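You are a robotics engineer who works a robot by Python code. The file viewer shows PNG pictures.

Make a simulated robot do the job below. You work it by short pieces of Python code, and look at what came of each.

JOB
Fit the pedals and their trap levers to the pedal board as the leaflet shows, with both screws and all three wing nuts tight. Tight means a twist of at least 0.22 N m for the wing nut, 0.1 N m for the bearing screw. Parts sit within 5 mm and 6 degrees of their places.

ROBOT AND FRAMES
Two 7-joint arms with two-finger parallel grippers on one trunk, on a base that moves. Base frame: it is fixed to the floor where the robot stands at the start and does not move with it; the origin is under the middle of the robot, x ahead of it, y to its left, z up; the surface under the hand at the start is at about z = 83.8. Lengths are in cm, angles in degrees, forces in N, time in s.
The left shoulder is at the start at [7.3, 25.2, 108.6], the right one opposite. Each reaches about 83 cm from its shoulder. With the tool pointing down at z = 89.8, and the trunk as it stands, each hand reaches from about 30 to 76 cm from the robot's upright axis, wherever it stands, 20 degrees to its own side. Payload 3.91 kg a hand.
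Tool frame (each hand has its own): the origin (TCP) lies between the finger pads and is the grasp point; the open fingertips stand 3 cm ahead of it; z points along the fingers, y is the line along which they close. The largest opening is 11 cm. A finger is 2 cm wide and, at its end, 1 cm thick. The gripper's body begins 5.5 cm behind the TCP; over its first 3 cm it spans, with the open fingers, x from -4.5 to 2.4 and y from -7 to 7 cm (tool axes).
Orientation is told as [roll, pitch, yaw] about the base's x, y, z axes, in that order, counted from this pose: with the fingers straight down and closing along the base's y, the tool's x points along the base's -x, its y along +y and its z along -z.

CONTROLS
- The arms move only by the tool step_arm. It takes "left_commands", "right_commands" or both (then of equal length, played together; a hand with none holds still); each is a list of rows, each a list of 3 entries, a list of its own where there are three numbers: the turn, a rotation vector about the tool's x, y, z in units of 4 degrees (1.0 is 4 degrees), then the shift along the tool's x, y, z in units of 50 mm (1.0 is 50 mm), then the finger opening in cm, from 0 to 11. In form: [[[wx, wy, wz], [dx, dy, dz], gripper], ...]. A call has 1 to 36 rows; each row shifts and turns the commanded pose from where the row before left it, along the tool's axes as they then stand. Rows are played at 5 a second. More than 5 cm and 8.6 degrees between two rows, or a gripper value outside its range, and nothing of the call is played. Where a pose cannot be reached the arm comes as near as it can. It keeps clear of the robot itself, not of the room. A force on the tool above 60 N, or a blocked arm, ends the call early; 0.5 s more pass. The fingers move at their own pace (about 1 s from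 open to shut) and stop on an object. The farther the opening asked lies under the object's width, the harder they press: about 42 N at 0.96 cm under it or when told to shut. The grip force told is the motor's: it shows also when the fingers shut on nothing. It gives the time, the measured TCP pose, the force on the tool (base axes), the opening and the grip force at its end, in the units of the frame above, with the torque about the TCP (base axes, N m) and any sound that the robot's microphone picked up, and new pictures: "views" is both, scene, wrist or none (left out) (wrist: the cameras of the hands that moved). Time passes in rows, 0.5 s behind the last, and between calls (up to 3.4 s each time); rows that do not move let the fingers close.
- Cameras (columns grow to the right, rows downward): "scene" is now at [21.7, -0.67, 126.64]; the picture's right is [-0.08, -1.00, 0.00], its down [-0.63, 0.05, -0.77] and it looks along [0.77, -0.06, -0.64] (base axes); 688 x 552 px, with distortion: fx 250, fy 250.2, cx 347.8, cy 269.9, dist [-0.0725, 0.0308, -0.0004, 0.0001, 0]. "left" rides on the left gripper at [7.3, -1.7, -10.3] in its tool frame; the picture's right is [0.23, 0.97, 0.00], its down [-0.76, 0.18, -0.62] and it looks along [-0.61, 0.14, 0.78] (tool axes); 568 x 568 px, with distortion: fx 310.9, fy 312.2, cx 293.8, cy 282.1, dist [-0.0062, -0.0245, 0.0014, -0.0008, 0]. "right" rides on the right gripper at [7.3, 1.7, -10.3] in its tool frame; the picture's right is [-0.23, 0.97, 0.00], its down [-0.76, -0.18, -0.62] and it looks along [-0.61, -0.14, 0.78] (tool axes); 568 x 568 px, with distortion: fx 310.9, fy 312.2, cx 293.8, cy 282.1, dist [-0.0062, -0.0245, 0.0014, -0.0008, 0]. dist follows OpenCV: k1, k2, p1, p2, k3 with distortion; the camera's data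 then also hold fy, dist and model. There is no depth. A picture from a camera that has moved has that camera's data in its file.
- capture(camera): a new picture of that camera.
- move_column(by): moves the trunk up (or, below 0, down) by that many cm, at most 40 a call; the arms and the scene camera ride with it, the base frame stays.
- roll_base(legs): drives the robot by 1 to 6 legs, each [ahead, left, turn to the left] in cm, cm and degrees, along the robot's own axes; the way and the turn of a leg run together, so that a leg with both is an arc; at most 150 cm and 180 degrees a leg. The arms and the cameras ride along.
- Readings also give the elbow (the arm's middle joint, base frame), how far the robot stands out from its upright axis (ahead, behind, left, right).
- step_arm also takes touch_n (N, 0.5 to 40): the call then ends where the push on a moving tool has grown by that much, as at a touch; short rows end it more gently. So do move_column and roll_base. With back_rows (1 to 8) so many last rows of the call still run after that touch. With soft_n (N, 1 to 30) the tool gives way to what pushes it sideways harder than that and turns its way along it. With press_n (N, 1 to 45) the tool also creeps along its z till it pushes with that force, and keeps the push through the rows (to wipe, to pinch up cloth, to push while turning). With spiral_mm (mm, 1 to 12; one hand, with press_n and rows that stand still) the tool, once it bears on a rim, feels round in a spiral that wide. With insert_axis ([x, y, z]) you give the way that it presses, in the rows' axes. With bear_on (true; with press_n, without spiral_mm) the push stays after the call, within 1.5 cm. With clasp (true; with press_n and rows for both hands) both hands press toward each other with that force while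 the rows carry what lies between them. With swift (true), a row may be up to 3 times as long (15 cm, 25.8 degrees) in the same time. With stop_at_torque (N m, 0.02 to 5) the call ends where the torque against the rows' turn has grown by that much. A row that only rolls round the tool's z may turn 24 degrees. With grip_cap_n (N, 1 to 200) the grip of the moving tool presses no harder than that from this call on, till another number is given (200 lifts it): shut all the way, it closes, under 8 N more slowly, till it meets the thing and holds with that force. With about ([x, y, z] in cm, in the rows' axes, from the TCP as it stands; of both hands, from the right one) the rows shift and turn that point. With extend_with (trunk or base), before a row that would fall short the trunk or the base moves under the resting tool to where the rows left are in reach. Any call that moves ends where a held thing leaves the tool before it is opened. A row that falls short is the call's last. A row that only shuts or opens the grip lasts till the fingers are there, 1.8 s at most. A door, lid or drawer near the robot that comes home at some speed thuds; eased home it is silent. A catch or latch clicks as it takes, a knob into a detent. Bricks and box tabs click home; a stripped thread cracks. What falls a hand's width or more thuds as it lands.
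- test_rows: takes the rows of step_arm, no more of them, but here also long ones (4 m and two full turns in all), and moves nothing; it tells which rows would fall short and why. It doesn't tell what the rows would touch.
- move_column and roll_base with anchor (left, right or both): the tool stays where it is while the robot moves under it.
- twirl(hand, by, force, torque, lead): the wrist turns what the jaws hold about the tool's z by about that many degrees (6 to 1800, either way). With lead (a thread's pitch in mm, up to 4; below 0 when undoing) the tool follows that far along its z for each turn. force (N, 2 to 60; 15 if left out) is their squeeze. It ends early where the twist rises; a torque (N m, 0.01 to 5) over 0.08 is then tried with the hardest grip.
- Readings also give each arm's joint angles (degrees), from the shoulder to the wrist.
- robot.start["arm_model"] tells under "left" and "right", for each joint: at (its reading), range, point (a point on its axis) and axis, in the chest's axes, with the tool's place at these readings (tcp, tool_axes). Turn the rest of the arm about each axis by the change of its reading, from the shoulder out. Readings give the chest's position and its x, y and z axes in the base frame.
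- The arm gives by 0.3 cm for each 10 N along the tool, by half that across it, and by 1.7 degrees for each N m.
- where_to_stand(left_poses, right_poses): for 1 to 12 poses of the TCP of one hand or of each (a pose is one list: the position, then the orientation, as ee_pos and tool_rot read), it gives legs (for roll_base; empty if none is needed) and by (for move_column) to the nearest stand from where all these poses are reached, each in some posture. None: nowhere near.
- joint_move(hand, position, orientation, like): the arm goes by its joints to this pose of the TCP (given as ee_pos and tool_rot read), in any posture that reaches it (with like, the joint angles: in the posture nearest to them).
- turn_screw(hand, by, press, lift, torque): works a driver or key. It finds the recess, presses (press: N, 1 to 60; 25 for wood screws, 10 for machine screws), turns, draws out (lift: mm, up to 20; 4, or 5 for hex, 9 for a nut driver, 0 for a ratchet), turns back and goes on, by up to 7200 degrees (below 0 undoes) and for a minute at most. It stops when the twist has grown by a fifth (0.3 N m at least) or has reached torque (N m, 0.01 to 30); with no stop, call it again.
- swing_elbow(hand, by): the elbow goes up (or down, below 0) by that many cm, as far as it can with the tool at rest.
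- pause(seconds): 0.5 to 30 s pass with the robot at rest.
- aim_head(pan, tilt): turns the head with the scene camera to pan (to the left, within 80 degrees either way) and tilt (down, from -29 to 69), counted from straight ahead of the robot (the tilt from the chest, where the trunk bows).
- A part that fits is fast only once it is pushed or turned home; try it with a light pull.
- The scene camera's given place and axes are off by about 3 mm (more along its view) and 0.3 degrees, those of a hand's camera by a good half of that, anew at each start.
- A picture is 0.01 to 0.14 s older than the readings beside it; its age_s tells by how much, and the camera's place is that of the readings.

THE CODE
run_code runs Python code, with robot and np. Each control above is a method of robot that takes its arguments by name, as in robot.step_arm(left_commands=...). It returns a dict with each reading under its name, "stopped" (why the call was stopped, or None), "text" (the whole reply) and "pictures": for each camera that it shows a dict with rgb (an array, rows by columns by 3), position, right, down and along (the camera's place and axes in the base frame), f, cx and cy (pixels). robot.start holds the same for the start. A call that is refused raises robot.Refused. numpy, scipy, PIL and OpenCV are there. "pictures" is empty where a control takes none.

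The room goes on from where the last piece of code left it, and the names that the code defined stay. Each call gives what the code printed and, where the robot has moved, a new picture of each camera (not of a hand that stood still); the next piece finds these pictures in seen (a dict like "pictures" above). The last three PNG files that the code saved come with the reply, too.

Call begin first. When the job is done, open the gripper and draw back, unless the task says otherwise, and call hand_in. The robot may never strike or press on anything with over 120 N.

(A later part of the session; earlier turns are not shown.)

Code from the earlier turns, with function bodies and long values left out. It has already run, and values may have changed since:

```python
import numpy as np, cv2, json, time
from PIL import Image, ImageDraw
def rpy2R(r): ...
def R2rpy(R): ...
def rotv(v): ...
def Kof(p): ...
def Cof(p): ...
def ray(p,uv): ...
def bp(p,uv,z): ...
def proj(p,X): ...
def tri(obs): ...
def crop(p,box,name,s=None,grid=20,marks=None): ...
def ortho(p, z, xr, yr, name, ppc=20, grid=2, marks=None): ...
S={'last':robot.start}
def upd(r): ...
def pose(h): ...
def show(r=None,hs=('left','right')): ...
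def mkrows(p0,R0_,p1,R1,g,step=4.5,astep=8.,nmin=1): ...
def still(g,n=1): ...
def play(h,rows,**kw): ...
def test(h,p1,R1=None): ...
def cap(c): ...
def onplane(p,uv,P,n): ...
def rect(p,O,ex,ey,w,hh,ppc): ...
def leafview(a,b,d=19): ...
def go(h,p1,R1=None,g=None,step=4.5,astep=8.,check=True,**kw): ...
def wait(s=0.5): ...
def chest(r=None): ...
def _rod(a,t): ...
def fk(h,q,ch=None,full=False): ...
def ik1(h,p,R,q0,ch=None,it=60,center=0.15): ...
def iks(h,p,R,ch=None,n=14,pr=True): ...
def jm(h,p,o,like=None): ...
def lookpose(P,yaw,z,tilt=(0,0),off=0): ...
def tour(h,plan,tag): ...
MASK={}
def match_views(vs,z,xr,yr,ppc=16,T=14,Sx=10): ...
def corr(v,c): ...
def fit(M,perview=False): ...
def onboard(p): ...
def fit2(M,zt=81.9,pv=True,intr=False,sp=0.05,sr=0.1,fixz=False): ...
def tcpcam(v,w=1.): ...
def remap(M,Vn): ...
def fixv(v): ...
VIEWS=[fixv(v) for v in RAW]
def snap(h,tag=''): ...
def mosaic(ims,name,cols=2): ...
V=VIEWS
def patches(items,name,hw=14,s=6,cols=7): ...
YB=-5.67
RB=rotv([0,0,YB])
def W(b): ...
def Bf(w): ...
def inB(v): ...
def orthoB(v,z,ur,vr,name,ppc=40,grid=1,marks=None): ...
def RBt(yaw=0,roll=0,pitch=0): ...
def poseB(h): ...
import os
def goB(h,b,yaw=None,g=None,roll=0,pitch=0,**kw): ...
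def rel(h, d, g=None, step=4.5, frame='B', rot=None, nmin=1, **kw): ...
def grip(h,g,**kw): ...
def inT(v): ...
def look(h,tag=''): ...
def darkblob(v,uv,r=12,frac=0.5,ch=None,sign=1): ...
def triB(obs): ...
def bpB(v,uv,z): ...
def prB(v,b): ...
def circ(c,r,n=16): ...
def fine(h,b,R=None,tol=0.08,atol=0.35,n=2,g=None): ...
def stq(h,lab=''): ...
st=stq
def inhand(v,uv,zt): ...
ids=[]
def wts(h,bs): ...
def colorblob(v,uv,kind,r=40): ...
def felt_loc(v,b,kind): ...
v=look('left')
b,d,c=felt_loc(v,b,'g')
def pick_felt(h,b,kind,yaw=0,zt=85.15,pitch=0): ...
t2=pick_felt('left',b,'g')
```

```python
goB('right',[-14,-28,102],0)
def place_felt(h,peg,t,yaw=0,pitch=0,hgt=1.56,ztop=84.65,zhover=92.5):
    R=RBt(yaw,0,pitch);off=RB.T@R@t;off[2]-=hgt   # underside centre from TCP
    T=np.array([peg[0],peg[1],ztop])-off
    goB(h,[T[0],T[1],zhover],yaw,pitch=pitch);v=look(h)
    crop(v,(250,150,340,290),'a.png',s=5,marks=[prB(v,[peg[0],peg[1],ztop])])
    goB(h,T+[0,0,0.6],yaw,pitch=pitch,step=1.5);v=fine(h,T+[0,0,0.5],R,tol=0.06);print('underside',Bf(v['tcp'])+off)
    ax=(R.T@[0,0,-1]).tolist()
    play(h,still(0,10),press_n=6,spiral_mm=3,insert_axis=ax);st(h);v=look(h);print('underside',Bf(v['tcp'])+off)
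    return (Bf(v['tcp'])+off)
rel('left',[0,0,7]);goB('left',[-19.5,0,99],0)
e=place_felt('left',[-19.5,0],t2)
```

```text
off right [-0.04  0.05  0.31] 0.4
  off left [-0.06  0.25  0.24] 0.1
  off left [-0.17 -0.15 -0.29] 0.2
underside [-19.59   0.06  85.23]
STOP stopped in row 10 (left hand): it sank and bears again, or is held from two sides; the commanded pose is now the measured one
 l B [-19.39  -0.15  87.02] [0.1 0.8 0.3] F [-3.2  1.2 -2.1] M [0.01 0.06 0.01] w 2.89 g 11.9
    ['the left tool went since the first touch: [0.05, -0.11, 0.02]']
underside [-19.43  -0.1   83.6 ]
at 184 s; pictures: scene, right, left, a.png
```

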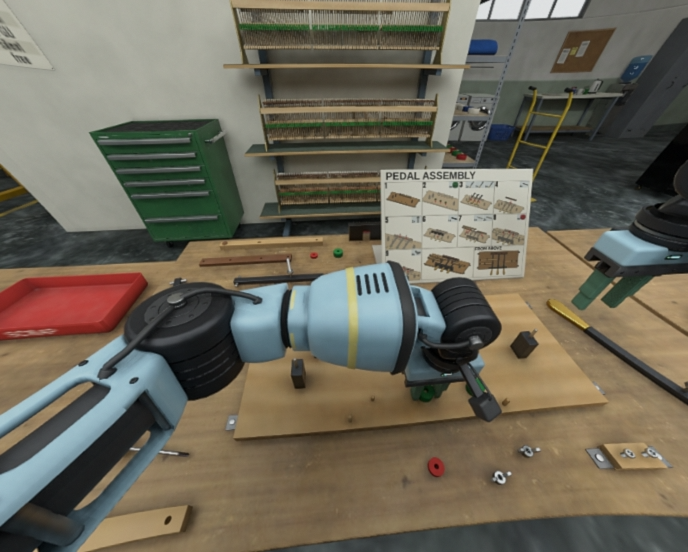

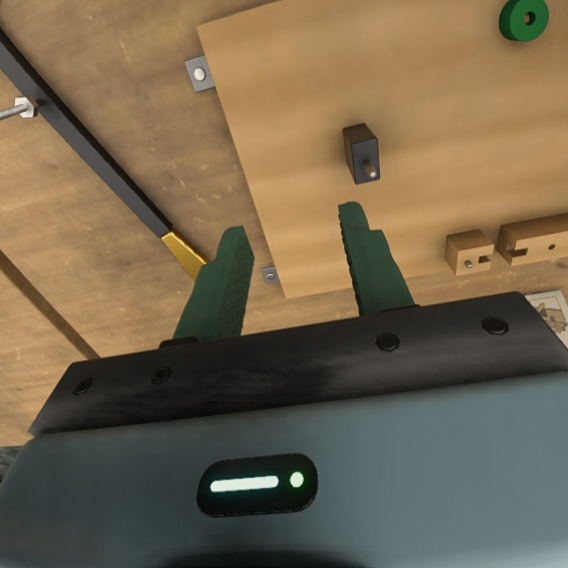

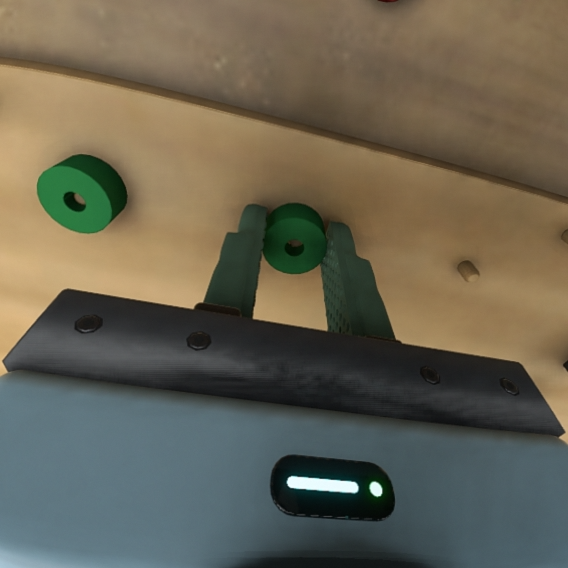

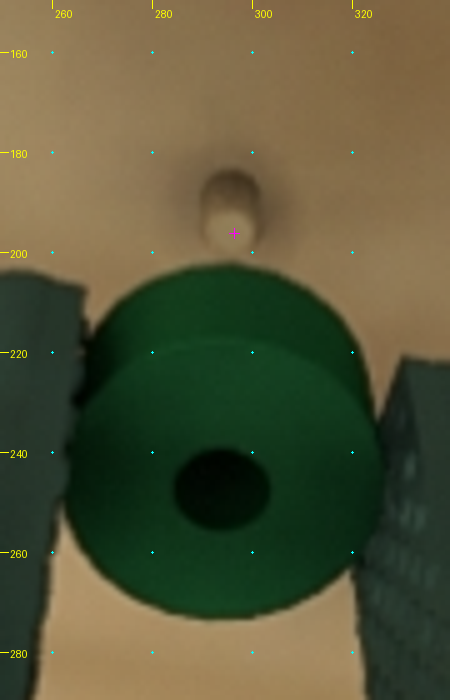

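```python
lib10=r'''
def baseB():
    x,y,hd=S['last']['robot x, y, heading']; b=Bf([x,y,0]); return np.array([b[0],b[1],hd-YB])
def base_to(u,v,hd=0,**kw):
    b=baseB(); d=rotv([0,0,-b[2]])@[u-b[0],v-b[1],0]
    legs=[]
    if abs(hd-b[2])>1 and u<b[0]: legs=[[d[0],d[1],0],[0,0,hd-b[2]]]
    elif abs(hd-b[2])>1:
        d=rotv([0,0,-hd])@[u-b[0],v-b[1],0]; legs=[[0,0,hd-b[2]],[d[0],d[1],0]]
    else: legs=[[d[0],d[1],0]]
    legs=[[float(x) for x in l] for l in legs if np.abs(l).max()>0.4]
    r=upd(robot.roll_base(legs=legs,**kw)); print('base',baseB(),r['stopped'],[l for l in r['text'].split('\n') if not l.startswith(('time_s','left_','right_','trunk','robot x','stands','chest','head'))]); return r
def park(h,z=104,x=40,y=27):
    b=baseB(); p=np.r_[b[:2],0]+rotv([0,0,b[2]])@[x,y if h=='left' else -y,z]
    return goB(h,p,b[2])
'''
open('lib10.py','w').write(lib10); exec(lib10)
grip('left',4.5);rel('left',[0,0,12],step=2.5)
park('left',z=103,x=42,y=20);park('right',z=103,x=40,y=25)
base_to(-49,-10,0)
print(test('left',W([26.4,13.2,85.3]),RBt(0,0,-20)),test('left',W([26.4,13.2,95]),RBt(0,0,-20)))
```

```text
off left [-0.25 -0.16 -0.18] 0.3
base [-48.96  -9.4    0.37] None []
every row is in reach every row is in reach
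at 194 s; pictures: scene, right, left
```

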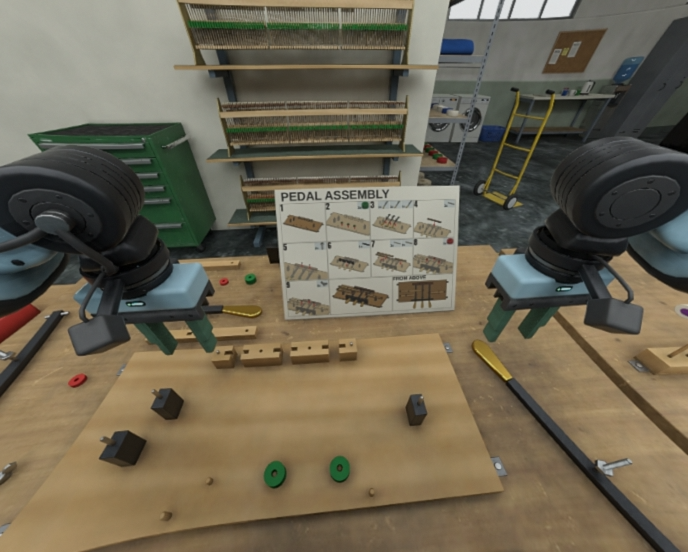

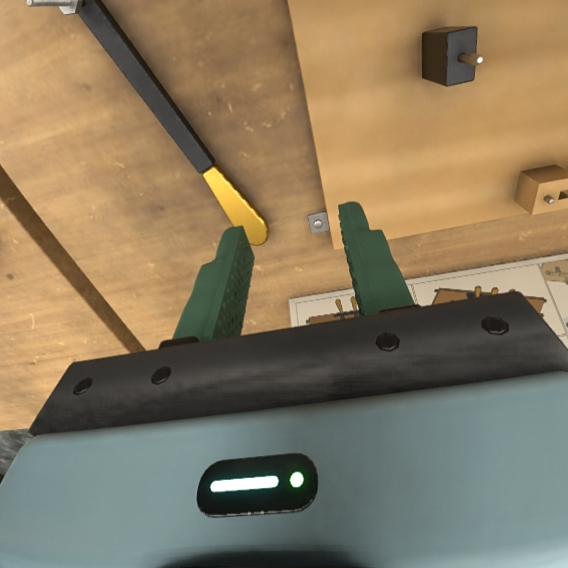

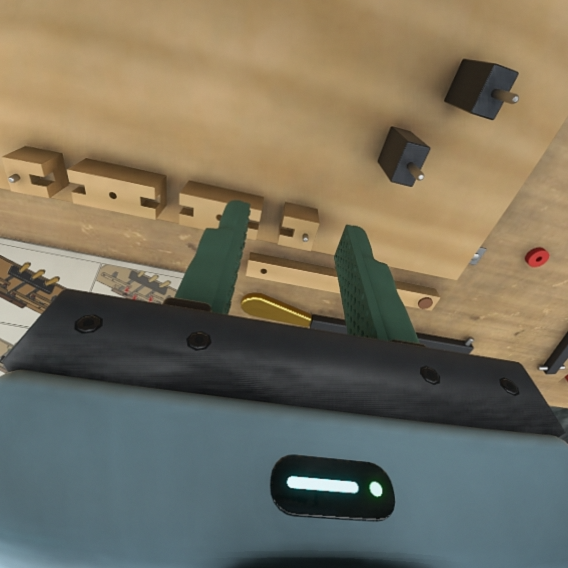

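```python
goB('left',[8,14,100],0,pitch=-20)
goB('left',[22,14,92],0,pitch=-20,g=5);v=look('left');show(hs=['left'])
b,d,c=felt_loc(v,[26.4,13.2],'g');print(b,d,c)
br,d,c=felt_loc(v,[26.1,21],'r');print('red',br,d,c)
vg=v
orthoB(v,81.8,(20,40),(-10,26),'a.png',ppc=28,grid=2)
```

```text
t 197.1 stopped: None
  left [85.63, -25.36, 92.04] [0.0, -20.0, -5.6] F [-0.2, 0.0, 0.4] M [0.01, 0.01, 0.03] w 5.04 g 0.1 q [111.8, 27.1, -81.8, 61.7, -108.9, 75.4, -144.9] el [53.44, -7.51, 109.3]
[26.08 13.27 83.36] 0.7654292094144659 [26.05 13.25 83.36]
red [25.99 20.88 82.56] 0.6318329963684284 [25.95 20.88 82.56]
at 197 s; pictures: scene, left, a.png
```

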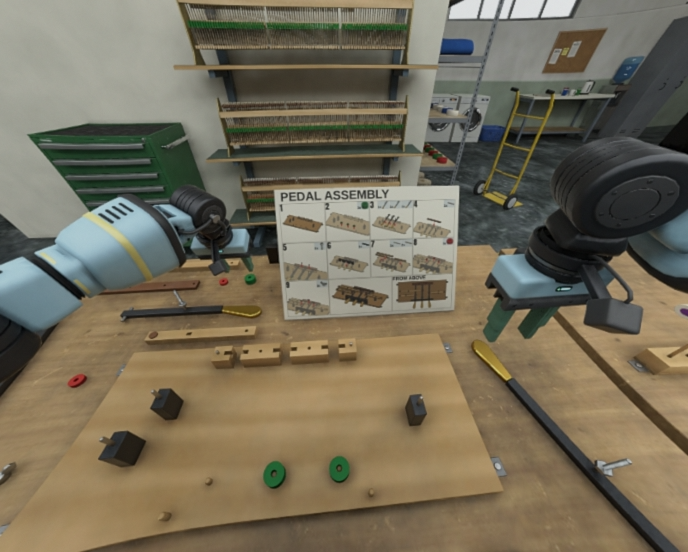

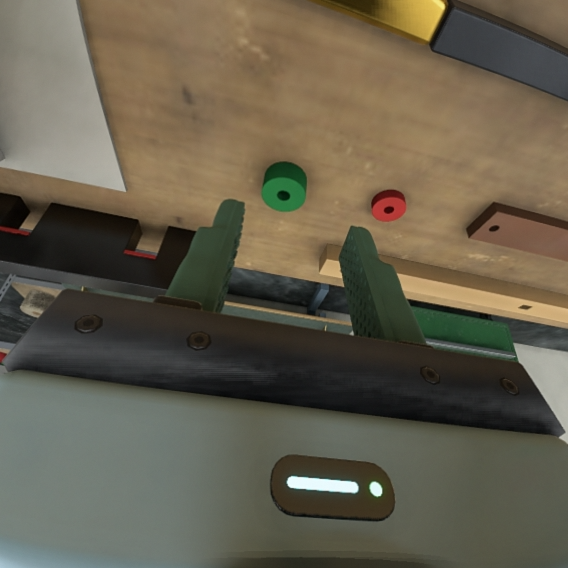

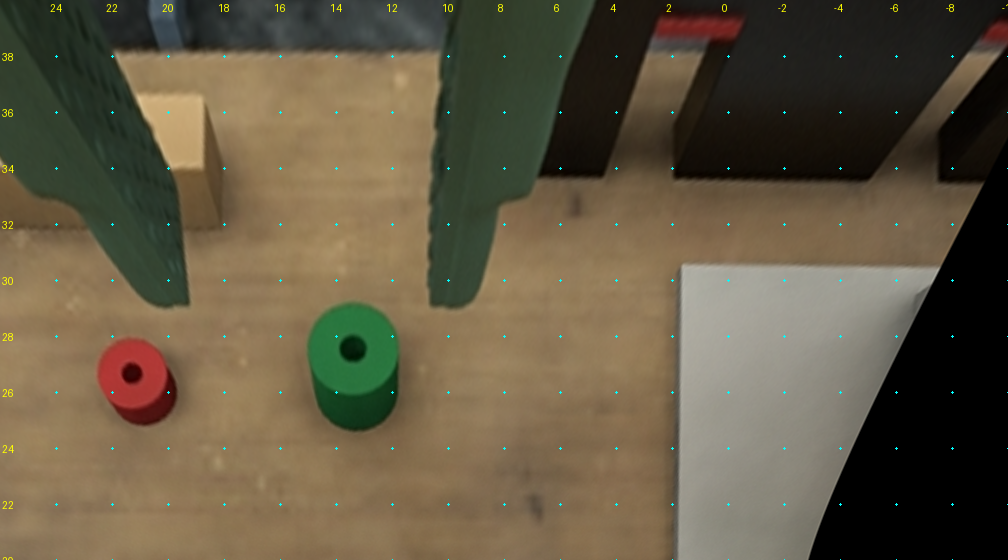

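```python
pit=-14
print(test('left',W([25.5,13.27,85.25]),RBt(0,0,pit)))
def pick_felt(h,b,kind,yaw=0,zt=85.15,pitch=0):
    R=RBt(yaw,0,pitch);w=5 if kind=='g' else 4.4
    z=83.36 if kind=='g' else 82.56
    ax=RB.T@R[:,2];zc=(z+zt-3)/2
    T=np.array([b[0],b[1],zc])+ax*(zt-zc)/ax[2]
    goB(h,T+[0,0,2.5],yaw,g=w,pitch=pitch)
    goB(h,T+[0,0,0.35],yaw,step=1.2,pitch=pitch)
    v=fine(h,T,R,n=3);print('tcp',Bf(v['tcp']),T)
    grip(h,0,grip_cap_n=15);v=look(h);st(h,'grip')
    a,d=darkblob(v,prB(v,[b[0],b[1],z]),r=20 if kind=='g' else 15);t=v['R'].T@(bp(v,a,z)-v['tcp']);print('hole top in tool',t)
    rel(h,[-2 if pitch else 0,0,8],step=2);v=look(h)
    a,d=darkblob(v,proj(inT(v),t),r=20 if kind=='g' else 15);t=inhand(v,a,t[2]);print('after lift',t);st(h)
    return t
t3=pick_felt('left',b,'g',zt=85.22,pitch=pit)
```

```text
every row is in reach
tcp [25.49 13.26 85.21] [25.48 13.27 85.22]
grip l B [25.52 13.24 85.16] [ -0.1 -13.9   0.1] F [-0.   0.5  0. ] M [ 0.02  0.   -0.01] w 2.89 g 12.0
hole top in tool [-0.1   0.01  1.93]
after lift [-0.09  0.01  1.93]
 l B [23.51 13.45 93.4 ] [ -0.2 -13.7   0.1] F [-0.2  0.2  0.5] M [0.03 0.02 0.  ] w 2.89 g 12.6
at 207 s; pictures: scene, left
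```

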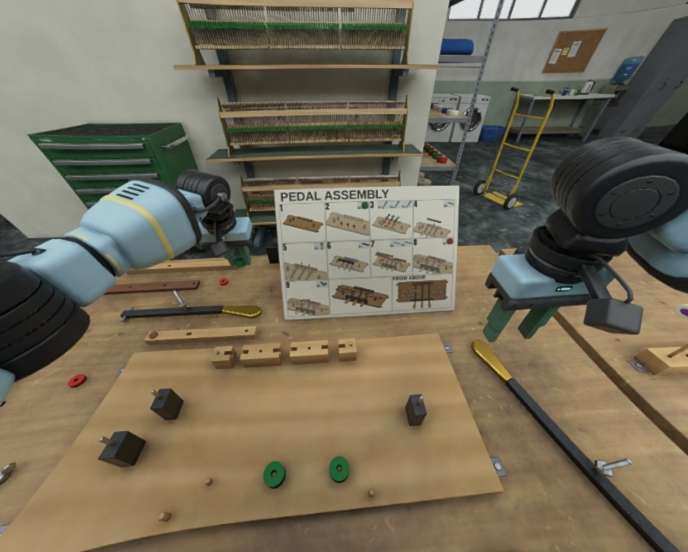

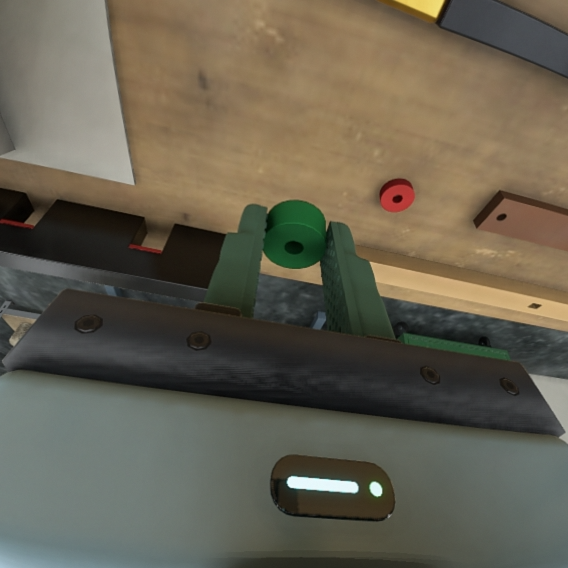

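```python
goB('left',[8,13,100],0,pitch=pit);goB('left',[-4,12,101],0,pitch=pit)
base_to(-62,-3,0)
goB('left',[-19.5,9.5,99],0,pitch=pit)
e=place_felt('left',[-19.5,9.5],t3,pitch=pit)
if e[2]<83.8:
    grip('left',4.5);rel('left',[0,0,10],step=2.5);v=look('left')
```

```text
base [-62.62  -2.76   0.17] None []
underside [-19.38   9.58  85.25]
STOP stopped in row 10 (left hand): it sank and bears again, or is held from two sides; the commanded pose is now the measured one
 l B [-20.1    9.52  87.05] [ -0.4 -15.    0.3] F [ 0.9 -0.3  0.1] M [-0.09 -0.07  0.  ] w 2.89 g 12.1
    ['the left tool went since the first touch: [-0.12, 0.06, 0.02]']
underside [-19.61   9.57  83.65]
at 228 s; pictures: scene, right, left, a.png
```

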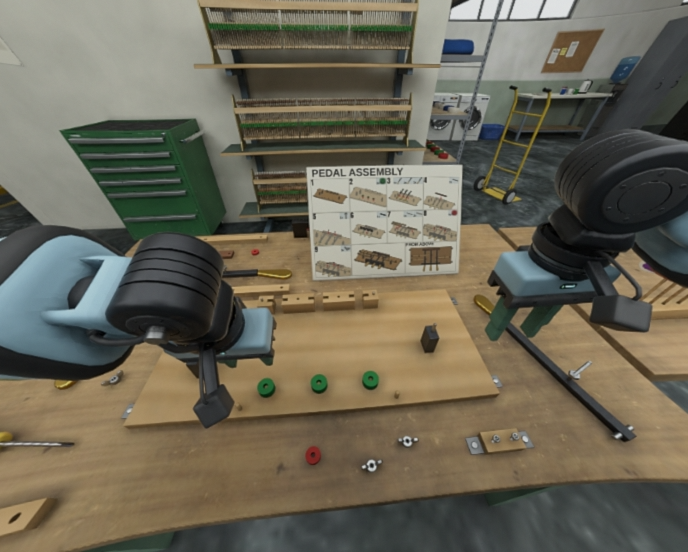

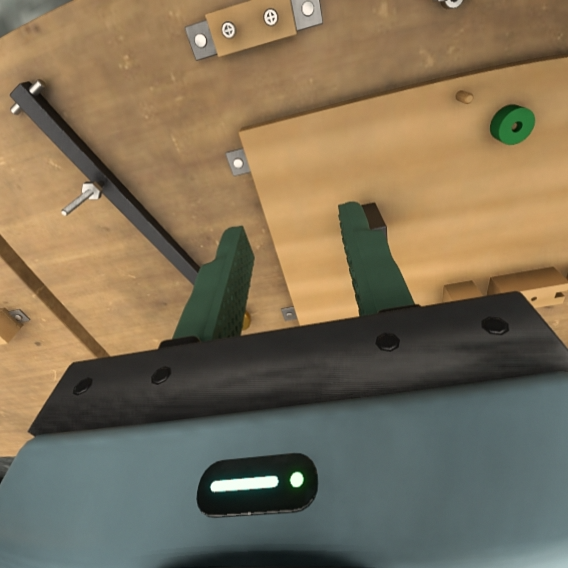

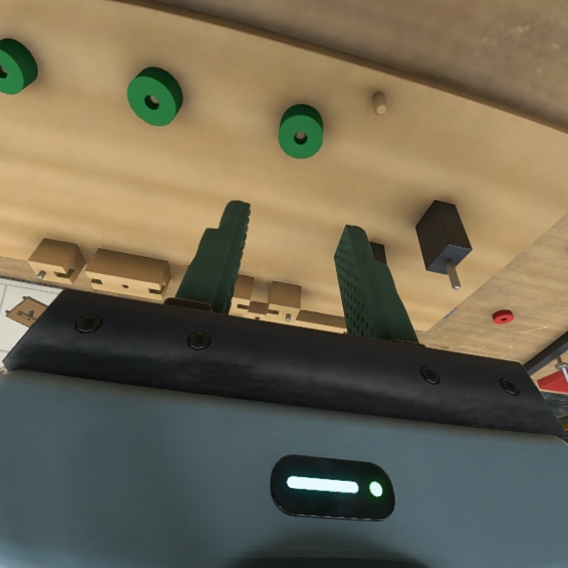

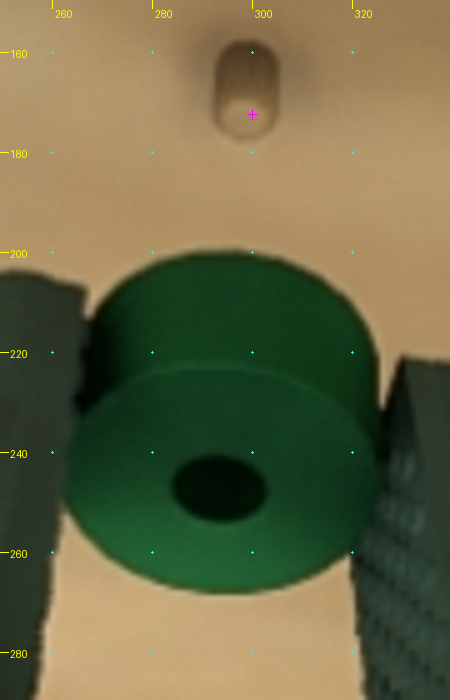

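```python
V=VIEWS
X,e=triB([(V[24],(555.5,192)),(V[12],(559,210))]);print('LF',X,e)
zt=X[2]
LF=X;LR=bpB(V[25],(502.5,40),zt);RR=bpB(V[28],(249.5,170),zt);print(LR,RR)
def vis(b,vs=None,n=5,m=12):
    out=[]
    for v in (vs or V):
        if v['h']=='scene':continue
        d=W(b)-v['position']
        if d@v['along']/np.linalg.norm(d)<0.62: continue
        q=prB(v,b)
        if m<q[0]<568-m and m<q[1]<568-m and (MASK[v['h']][int(q[1]),int(q[0])] if v['w']>10 else (q[1]<195 or (q[1]<280 and abs(q[0]-293)>v['w']*12+60))): out.append((np.linalg.norm(d),v['id'],q))
    return sorted(out,key=lambda o:o[0])[:n]
it=[]
for nm,b in(('LF',LF),('LR',LR),('R',RR)):
    for d,i,q in vis(b,n=7): it.append((V[i],q,'%s %d %d,%d'%(nm,i,round(q[0]),round(q[1])),[q]))
patches(it,'a.png')
```

```text
LF [-14.88  22.65  91.06] [[-0.1, 0.1], [0.1, 0.0]]
[-8.99 19.11 91.06] [-12.84 -22.47  91.06]
at 228 s; pictures: a.png
```

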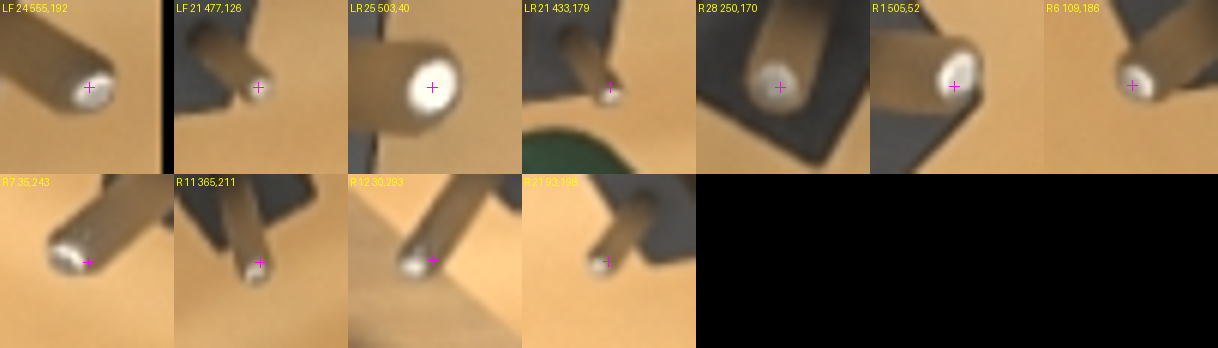

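```python
print(triB([(V[28],(248.8,169.3)),(V[1],(505,50)),(V[6],(110.2,185.2)),(V[7],(31.8,242.3)),(V[11],(364,213)),(V[12],(26.5,293.8))]))
print(triB([(V[25],(502.7,40)),(V[21],(433.2,180.5)),(V[22],(39,68))]))
print(triB([(V[24],(556,192.7)),(V[21],(476.7,126.3))]))
print([(d,i) for d,i,q in vis([-20,-45,83],n=8)]);print([(d,i) for d,i,q in vis([5,55,83],n=8)])
orthoB(V[0],83.0,(-38,2),(-52,-32),'a.png',ppc=22,grid=2);orthoB(V[20],83.0,(-16,24),(42,62),'b.png',ppc=22,grid=2)
mosaic([Image.open('a.png'),Image.open('b.png')],'a.png',2);os.remove('b.png')
```

```text
(array([-13.01, -22.55,  91.32]), [[0.4, -1.0], [-0.8, 0.9], [-1.0, 0.6], [0.2, 0.7], [-0.1, -0.7], [-0.2, 0.2]])
(array([-7.72, 23.38, 82.95]), [[-1.1, 5.8], [9.6, -27.2], [-14.4, 22.6]])
(array([-14.89,  22.62,  91.15]), [[0.0, 0.0], [-0.0, 0.0]])
[(np.float64(28.1000145876237), 3), (np.float64(29.820359876296106), 0), (np.float64(30.61890009500979), 5), (np.float64(32.01913049841175), 1), (np.float64(32.62944493988851), 2), (np.float64(43.99409696382739), 11)]
[(np.float64(25.65203745913012), 48), (np.float64(27.421297365055068), 53), (np.float64(31.880975430414505), 20), (np.float64(32.84302811772814), 45), (np.float64(50.364646761878994), 19), (np.float64(54.02340829284943), 22)]
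at 228 s; pictures: a.png
```

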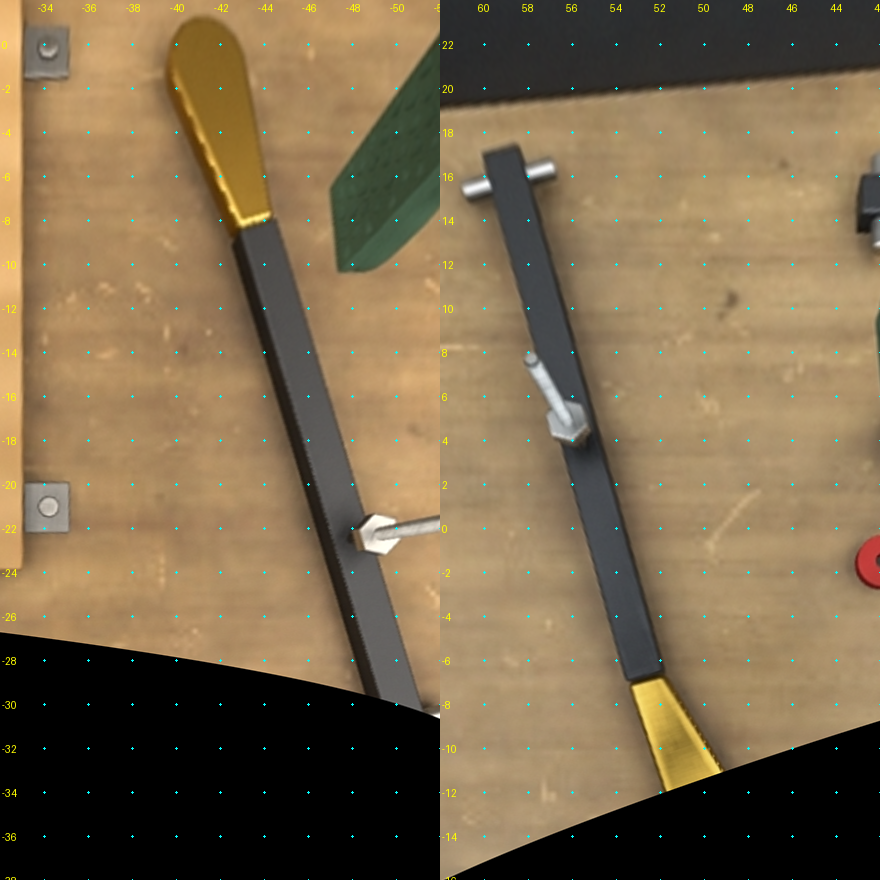

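```python
park('left',z=103,x=42,y=25)
ids=[]
for b,yaw in [([-20,-46,99],-15),([-26,-47,99],-90),([-24,-46,98],80)]:
    goB('right',b,yaw,g=11);ids.append(look('right')['id']);print(S['last']['right_joint angles'])
print(ids)
mosaic([V[i]['rgb'][:350] for i in ids],'a.png',2)
```

```text
[118.3, 80.5, -78.4, 114.3, 94.5, -100.2, 49.6]
[114.6, 90.2, -74.0, 123.5, 96.9, -100.3, 124.2]
[104.4, 86.6, -65.4, 121.8, 94.7, -99.3, -44.3]
[72, 73, 74]
at 239 s; pictures: scene, right, left, a.png
```

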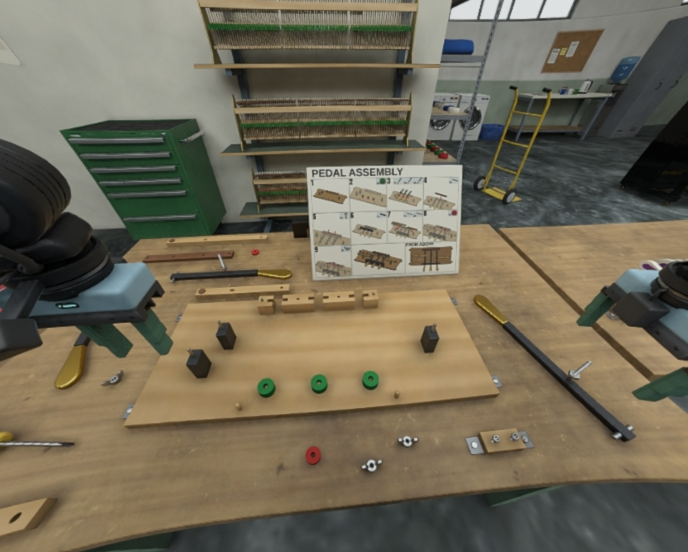

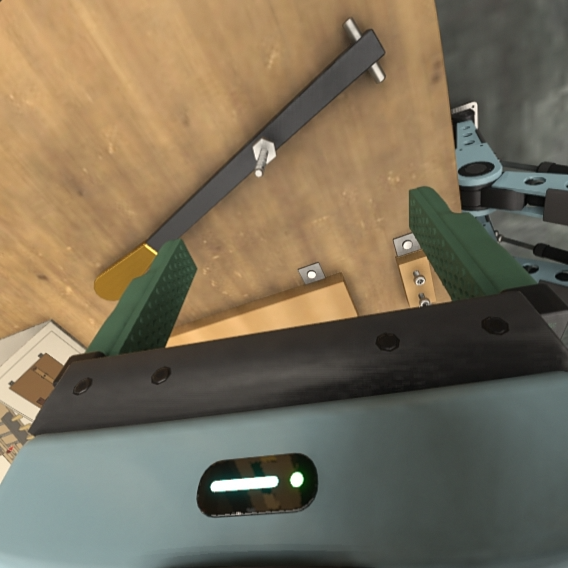

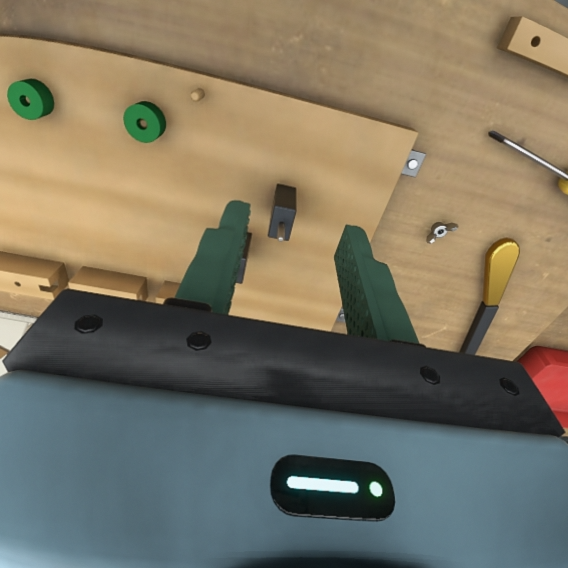

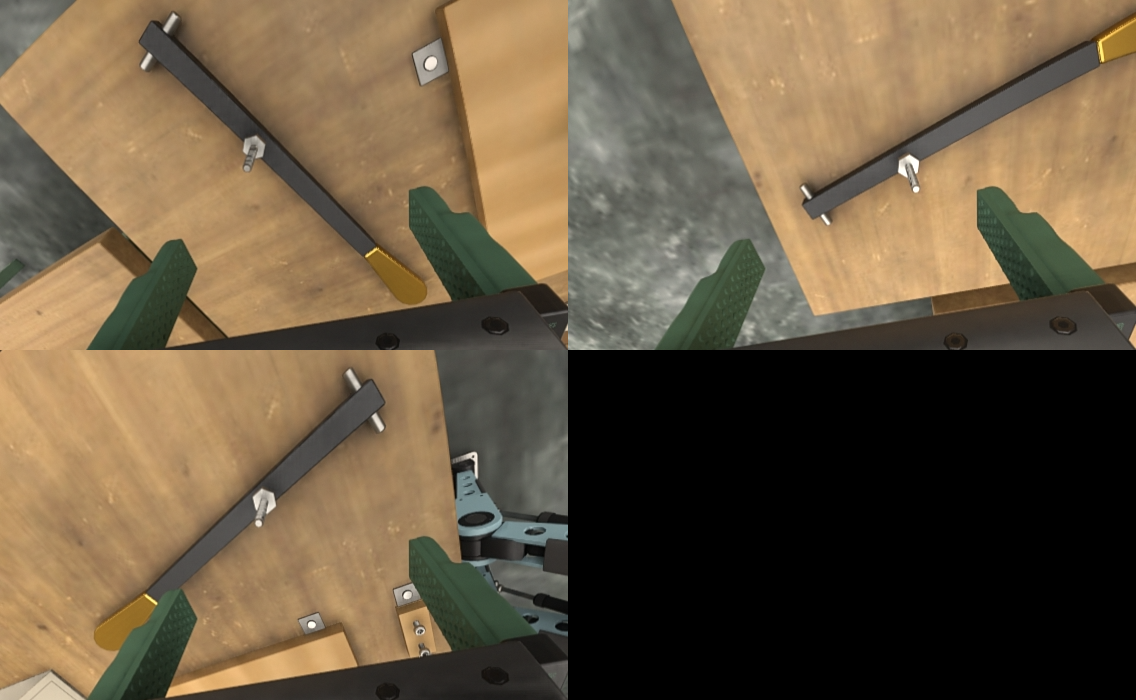

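```python
print('tip',triB([(V[72],(247,167.5)),(V[73],(348,188.5)),(V[74],(258,174.5))]))
print('nut',triB([(V[72],(254,147)),(V[73],(341,166)),(V[74],(264,151))]))
ims=[]
for i in(72,73,74):
    orthoB(V[i],83.0,(-35,-28),(-54,-47),'t.png',ppc=56,grid=1);ims.append(Image.open('t.png').copy())
for i in(72,73,74):
    orthoB(V[i],83.0,(-12,-5),(-47,-40),'t.png',ppc=56,grid=1);ims.append(Image.open('t.png').copy())
os.remove('t.png');mosaic(ims,'a.png',3)
```

```text
tip (array([-22.52, -47.93,  89.86]), [[0.3, 0.6], [-0.4, -0.1], [0.1, -0.2]])
nut (array([-22.51, -47.99,  85.3 ]), [[-0.0, 0.4], [-0.8, -0.2], [-0.5, 0.1]])
at 239 s; pictures: a.png
```

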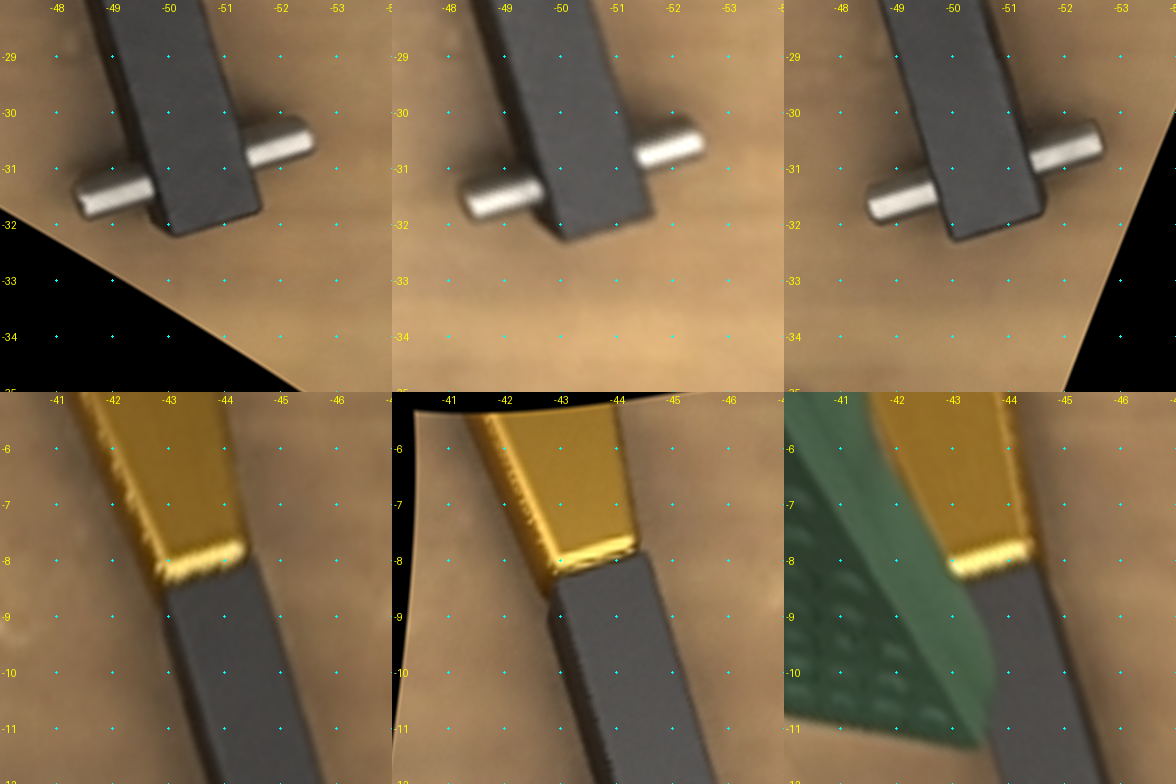

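```python
def dirv(a): return np.array([np.cos(np.radians(a)),np.sin(np.radians(a)),0])
pinC=np.array([-31.06,-50.53,82.4]);aC=16.46
T=pinC+16.5*dirv(aC);T[2]=85.05
goB('right',[T[0],T[1],97],aC,g=4.5)
goB('right',T+[0,0,3],aC);goB('right',T+[0,0,0.4],aC,step=1.3)
v=fine('right',T,RBt(aC),n=3);print(Bf(v['tcp']),T);st('right')
grip('right',0,grip_cap_n=200);v=look('right');st('right','grip')
gC=v
rel('right',[0,0,2],step=0.7);v=look('right');st('right','lift')
mosaic([gC['rgb'][:350],v['rgb'][:350]],'a.png')
```

```text
[-15.25 -45.91  85.16] [-15.24 -45.85  85.05]
 r B [-15.31 -45.97  85.13] [ 0.   0.  16.4] F [-0.1  0.1  0.1] M [ 0.01 -0.01 -0.03] w 4.51 g 0.1
grip r B [-15.3  -45.83  85.16] [ 0.   0.  16.4] F [0.7 1.5 0. ] M [-0.02 -0.    0.05] w 1.77 g 41.8
lift r B [-15.31 -46.06  87.09] [-0.1  0.  16.3] F [ 0.3  0.8 -7.5] M [-0.02  0.05 -0.04] w 1.77 g 41.6
at 251 s; pictures: scene, right, a.png
```

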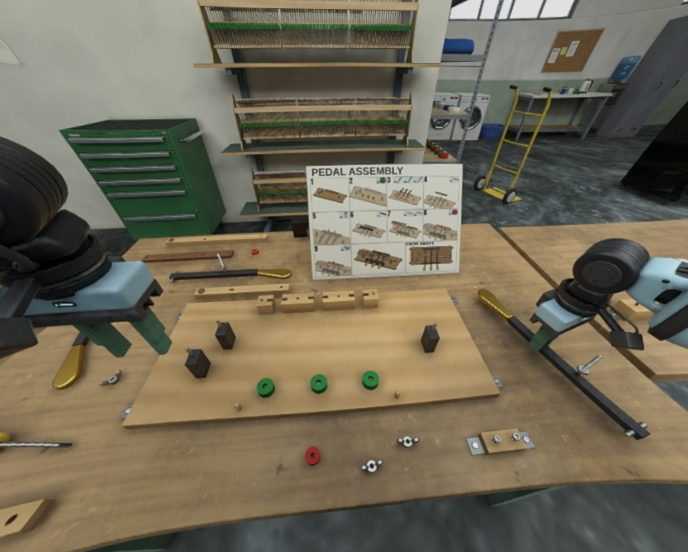

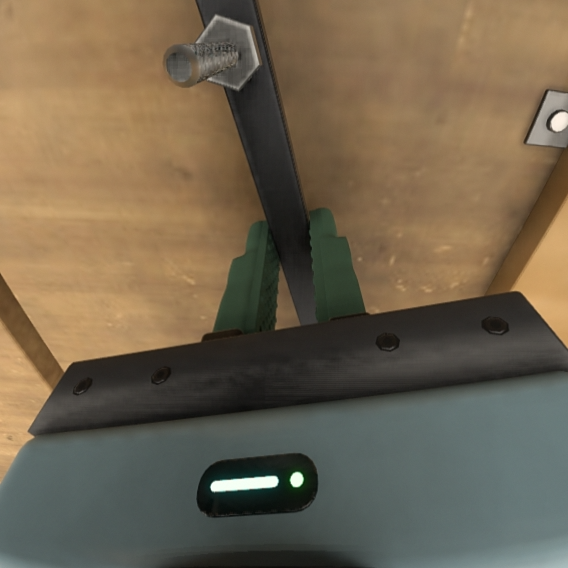

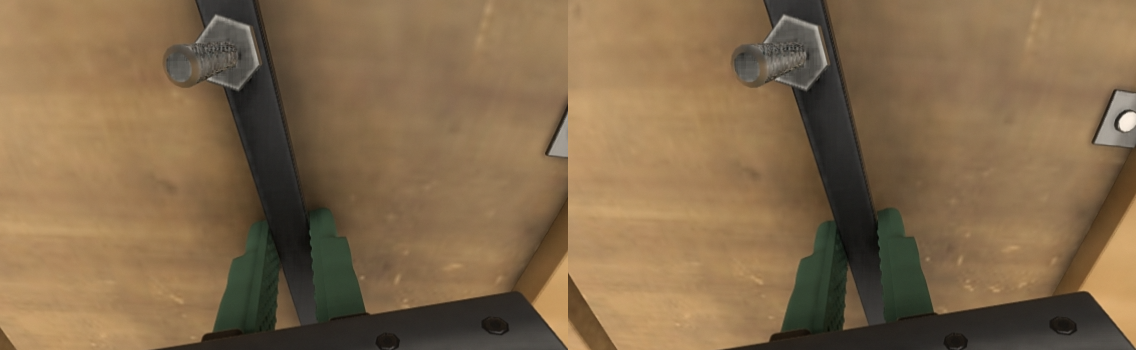

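```python
t=inT(v)
print('tip',bp(t,(179.5,64),-4.7),'collar',bp(t,(229,53),-0.14))
ortho(t,2.16,(-5,9),(-3,3),'a.png',ppc=60,grid=1)
rel('right',[0,0,12],step=2.5)
goB('right',[-16,-36,99],aC,step=3)
goB('right',[-16,-36,99],100,astep=6);goB('right',[-16,-36,99],180,astep=6);st('right');show(hs=['right'])
```

```text
tip [ 7.58  0.01 -4.7 ] collar [ 7.55  0.   -0.14]
 r B [-15.99 -36.01  98.85] [  -0.4    0.  -179.9] F [ 0.3 -0.4 -7.6] M [-0.01 -0.05  0.  ] w 1.77 g 42.2
t 260.4 stopped: None
  right [42.96, -71.15, 98.85] [-0.4, 0.0, 174.4] F [0.3, -0.4, -7.6] M [-0.01, -0.05, 0.0] w 1.77 g 42.2 q [106.5, 62.5, -63.9, 112.5, 90.9, -106.1, -131.0] el [19.69, -89.27, 109.32]
at 260 s; pictures: scene, right, a.png
```

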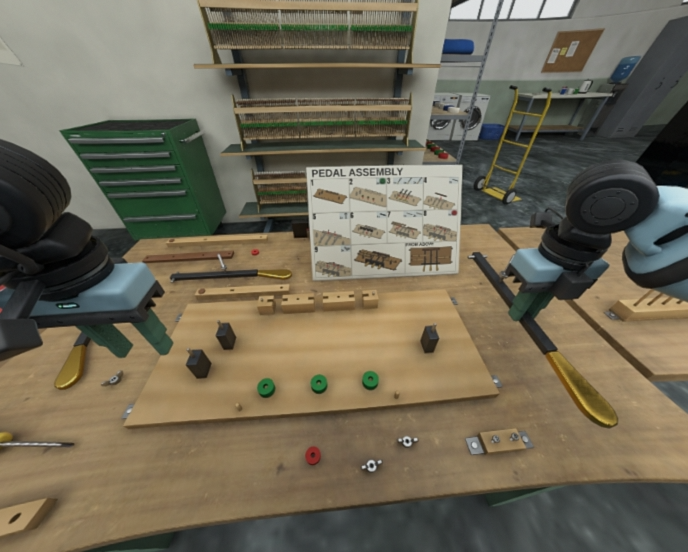

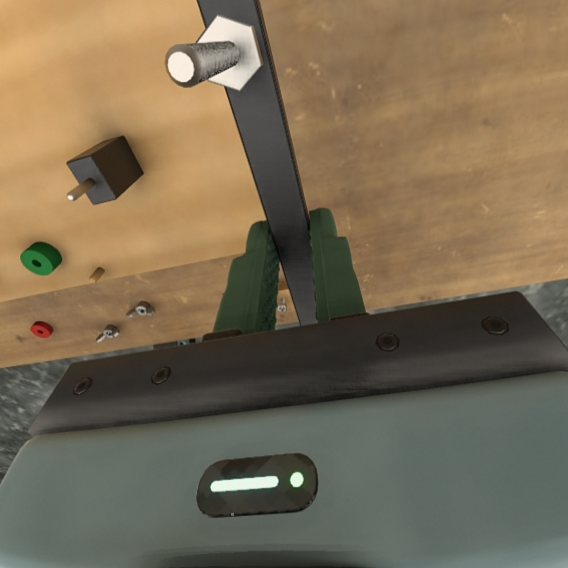

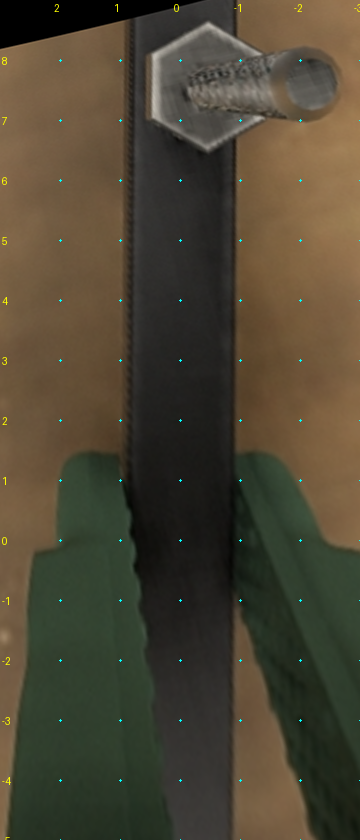

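```python
goB('right',[-16.5,0,99],180,step=3);goB('right',[-16.5,0,91],180,step=2.5)
vr=fine('right',[-16.5,0,90.7],RBt(180),atol=0.15,n=3);print(Bf(vr['tcp']+vr['R']@[16.5,0,2.76]))
goB('left',[5,20,103],0,g=0);goB('left',[6,9,96],0);vl=look('left')
zp=Bf(vr['tcp']+vr['R']@[16.5,0,2.76])[2]
orthoB(vl,zp,(-5,3),(-5,5),'a.png',ppc=80,grid=1,marks=[(0,2.15),(0,-2.15),(1,0.8),(1,-0.8)])
```

```text
[-0.01  0.08 88.06]
  off left [-0.31  0.05 -0.01] 0.3
at 273 s; pictures: scene, right, left, a.png
```

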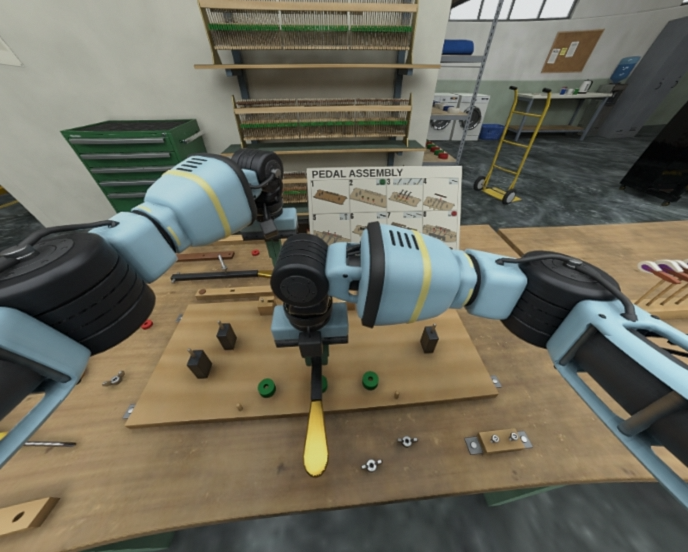

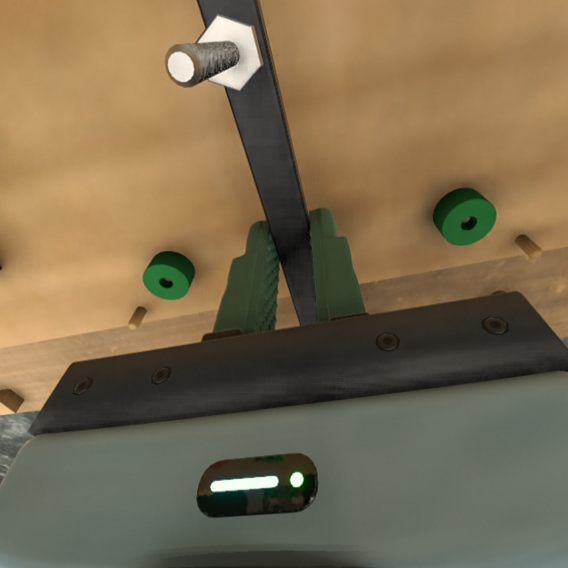

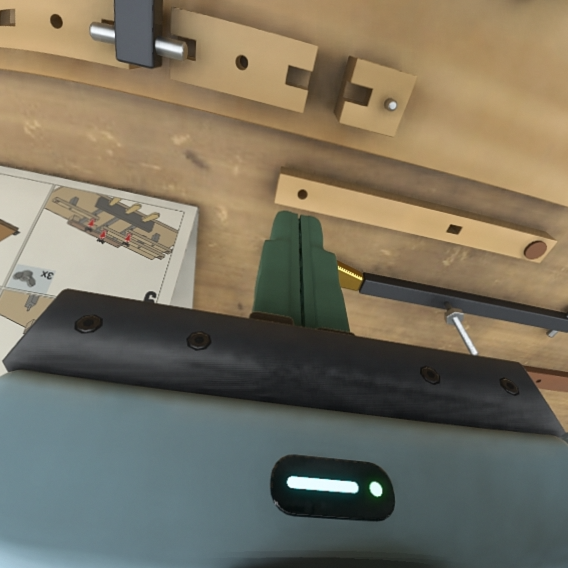

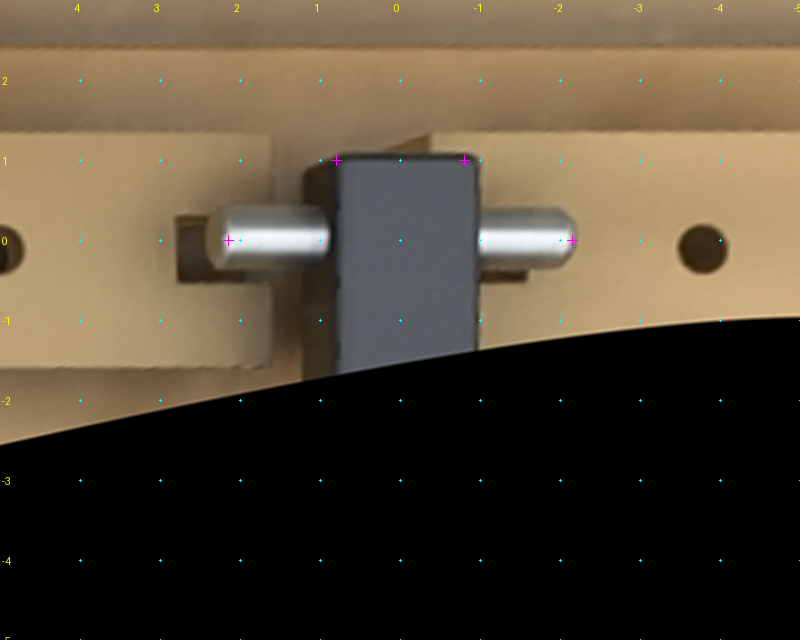

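```python
rel('right',[0,-0.06,-2.6],step=0.2,touch_n=4);vr=look('right');st('right');print(Bf(vr['tcp']+vr['R']@[16.5,0,2.76]))
vl=snap('left');crop(vl,(60,0,240,100),'a.png',s=5,grid=0)
```

```text
STOP stopped in row 10 (right hand): the force on the tool changed by as much as was asked; the commanded pose now lies on the row's line, as far along as the tool got
 r B [-16.44   0.18  89.25] [  0.   0. 180.] F [-1.4  0.1 -7.6] M [-0.02 -0.01  0.02] w 1.77 g 41.9
[-0.03  0.1  86.44]
at 276 s; pictures: scene, right, a.png
```

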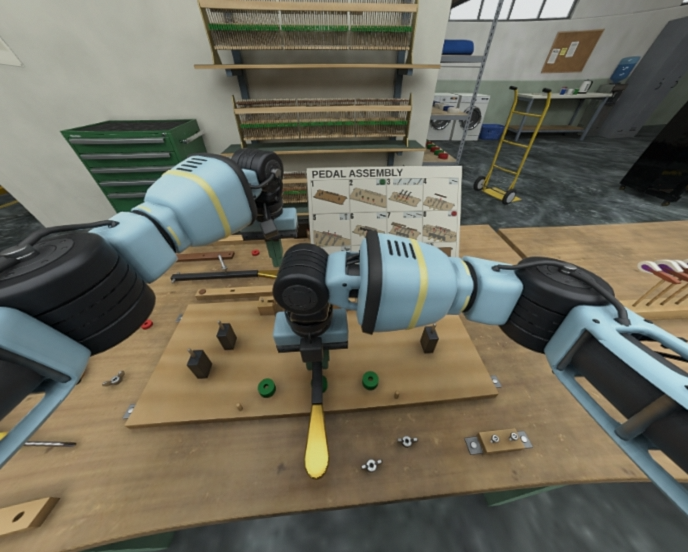

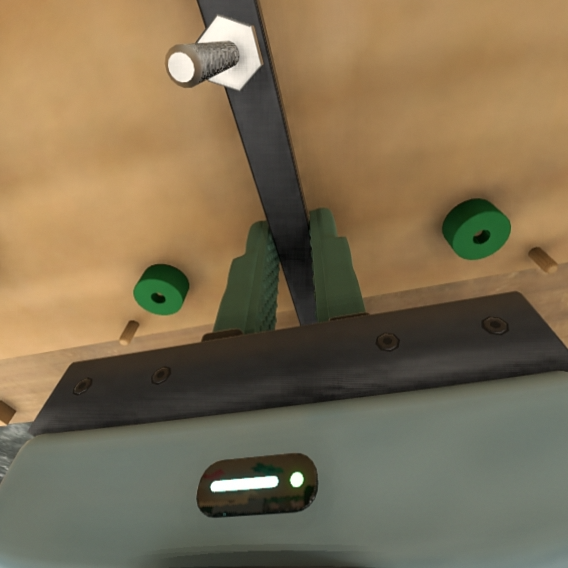

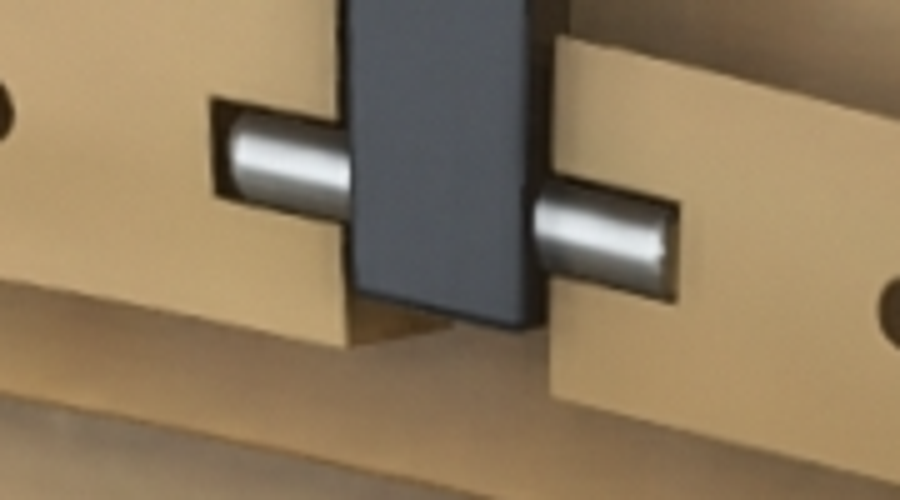

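```python
rel('right',[-0.03,-0.1,-1.15],step=0.15,touch_n=8);vr=look('right');st('right');print(Bf(vr['tcp']+vr['R']@[16.5,0,2.76]))
vl=snap('left');crop(vl,(60,0,240,100),'a.png',s=5,grid=0)
```

```text
STOP stopped in row 8 (right hand): the force on the tool changed by as much as was asked; the commanded pose now lies on the row's line, as far along as the tool got
 r B [-16.49  -0.01  88.58] [  0.   0. 180.] F [-0.3 -0.4 -5.4] M [-0.01  0.01  0.02] w 1.77 g 41.5
[ 0.04 -0.05 85.77]
at 278 s; pictures: scene, right, a.png
```

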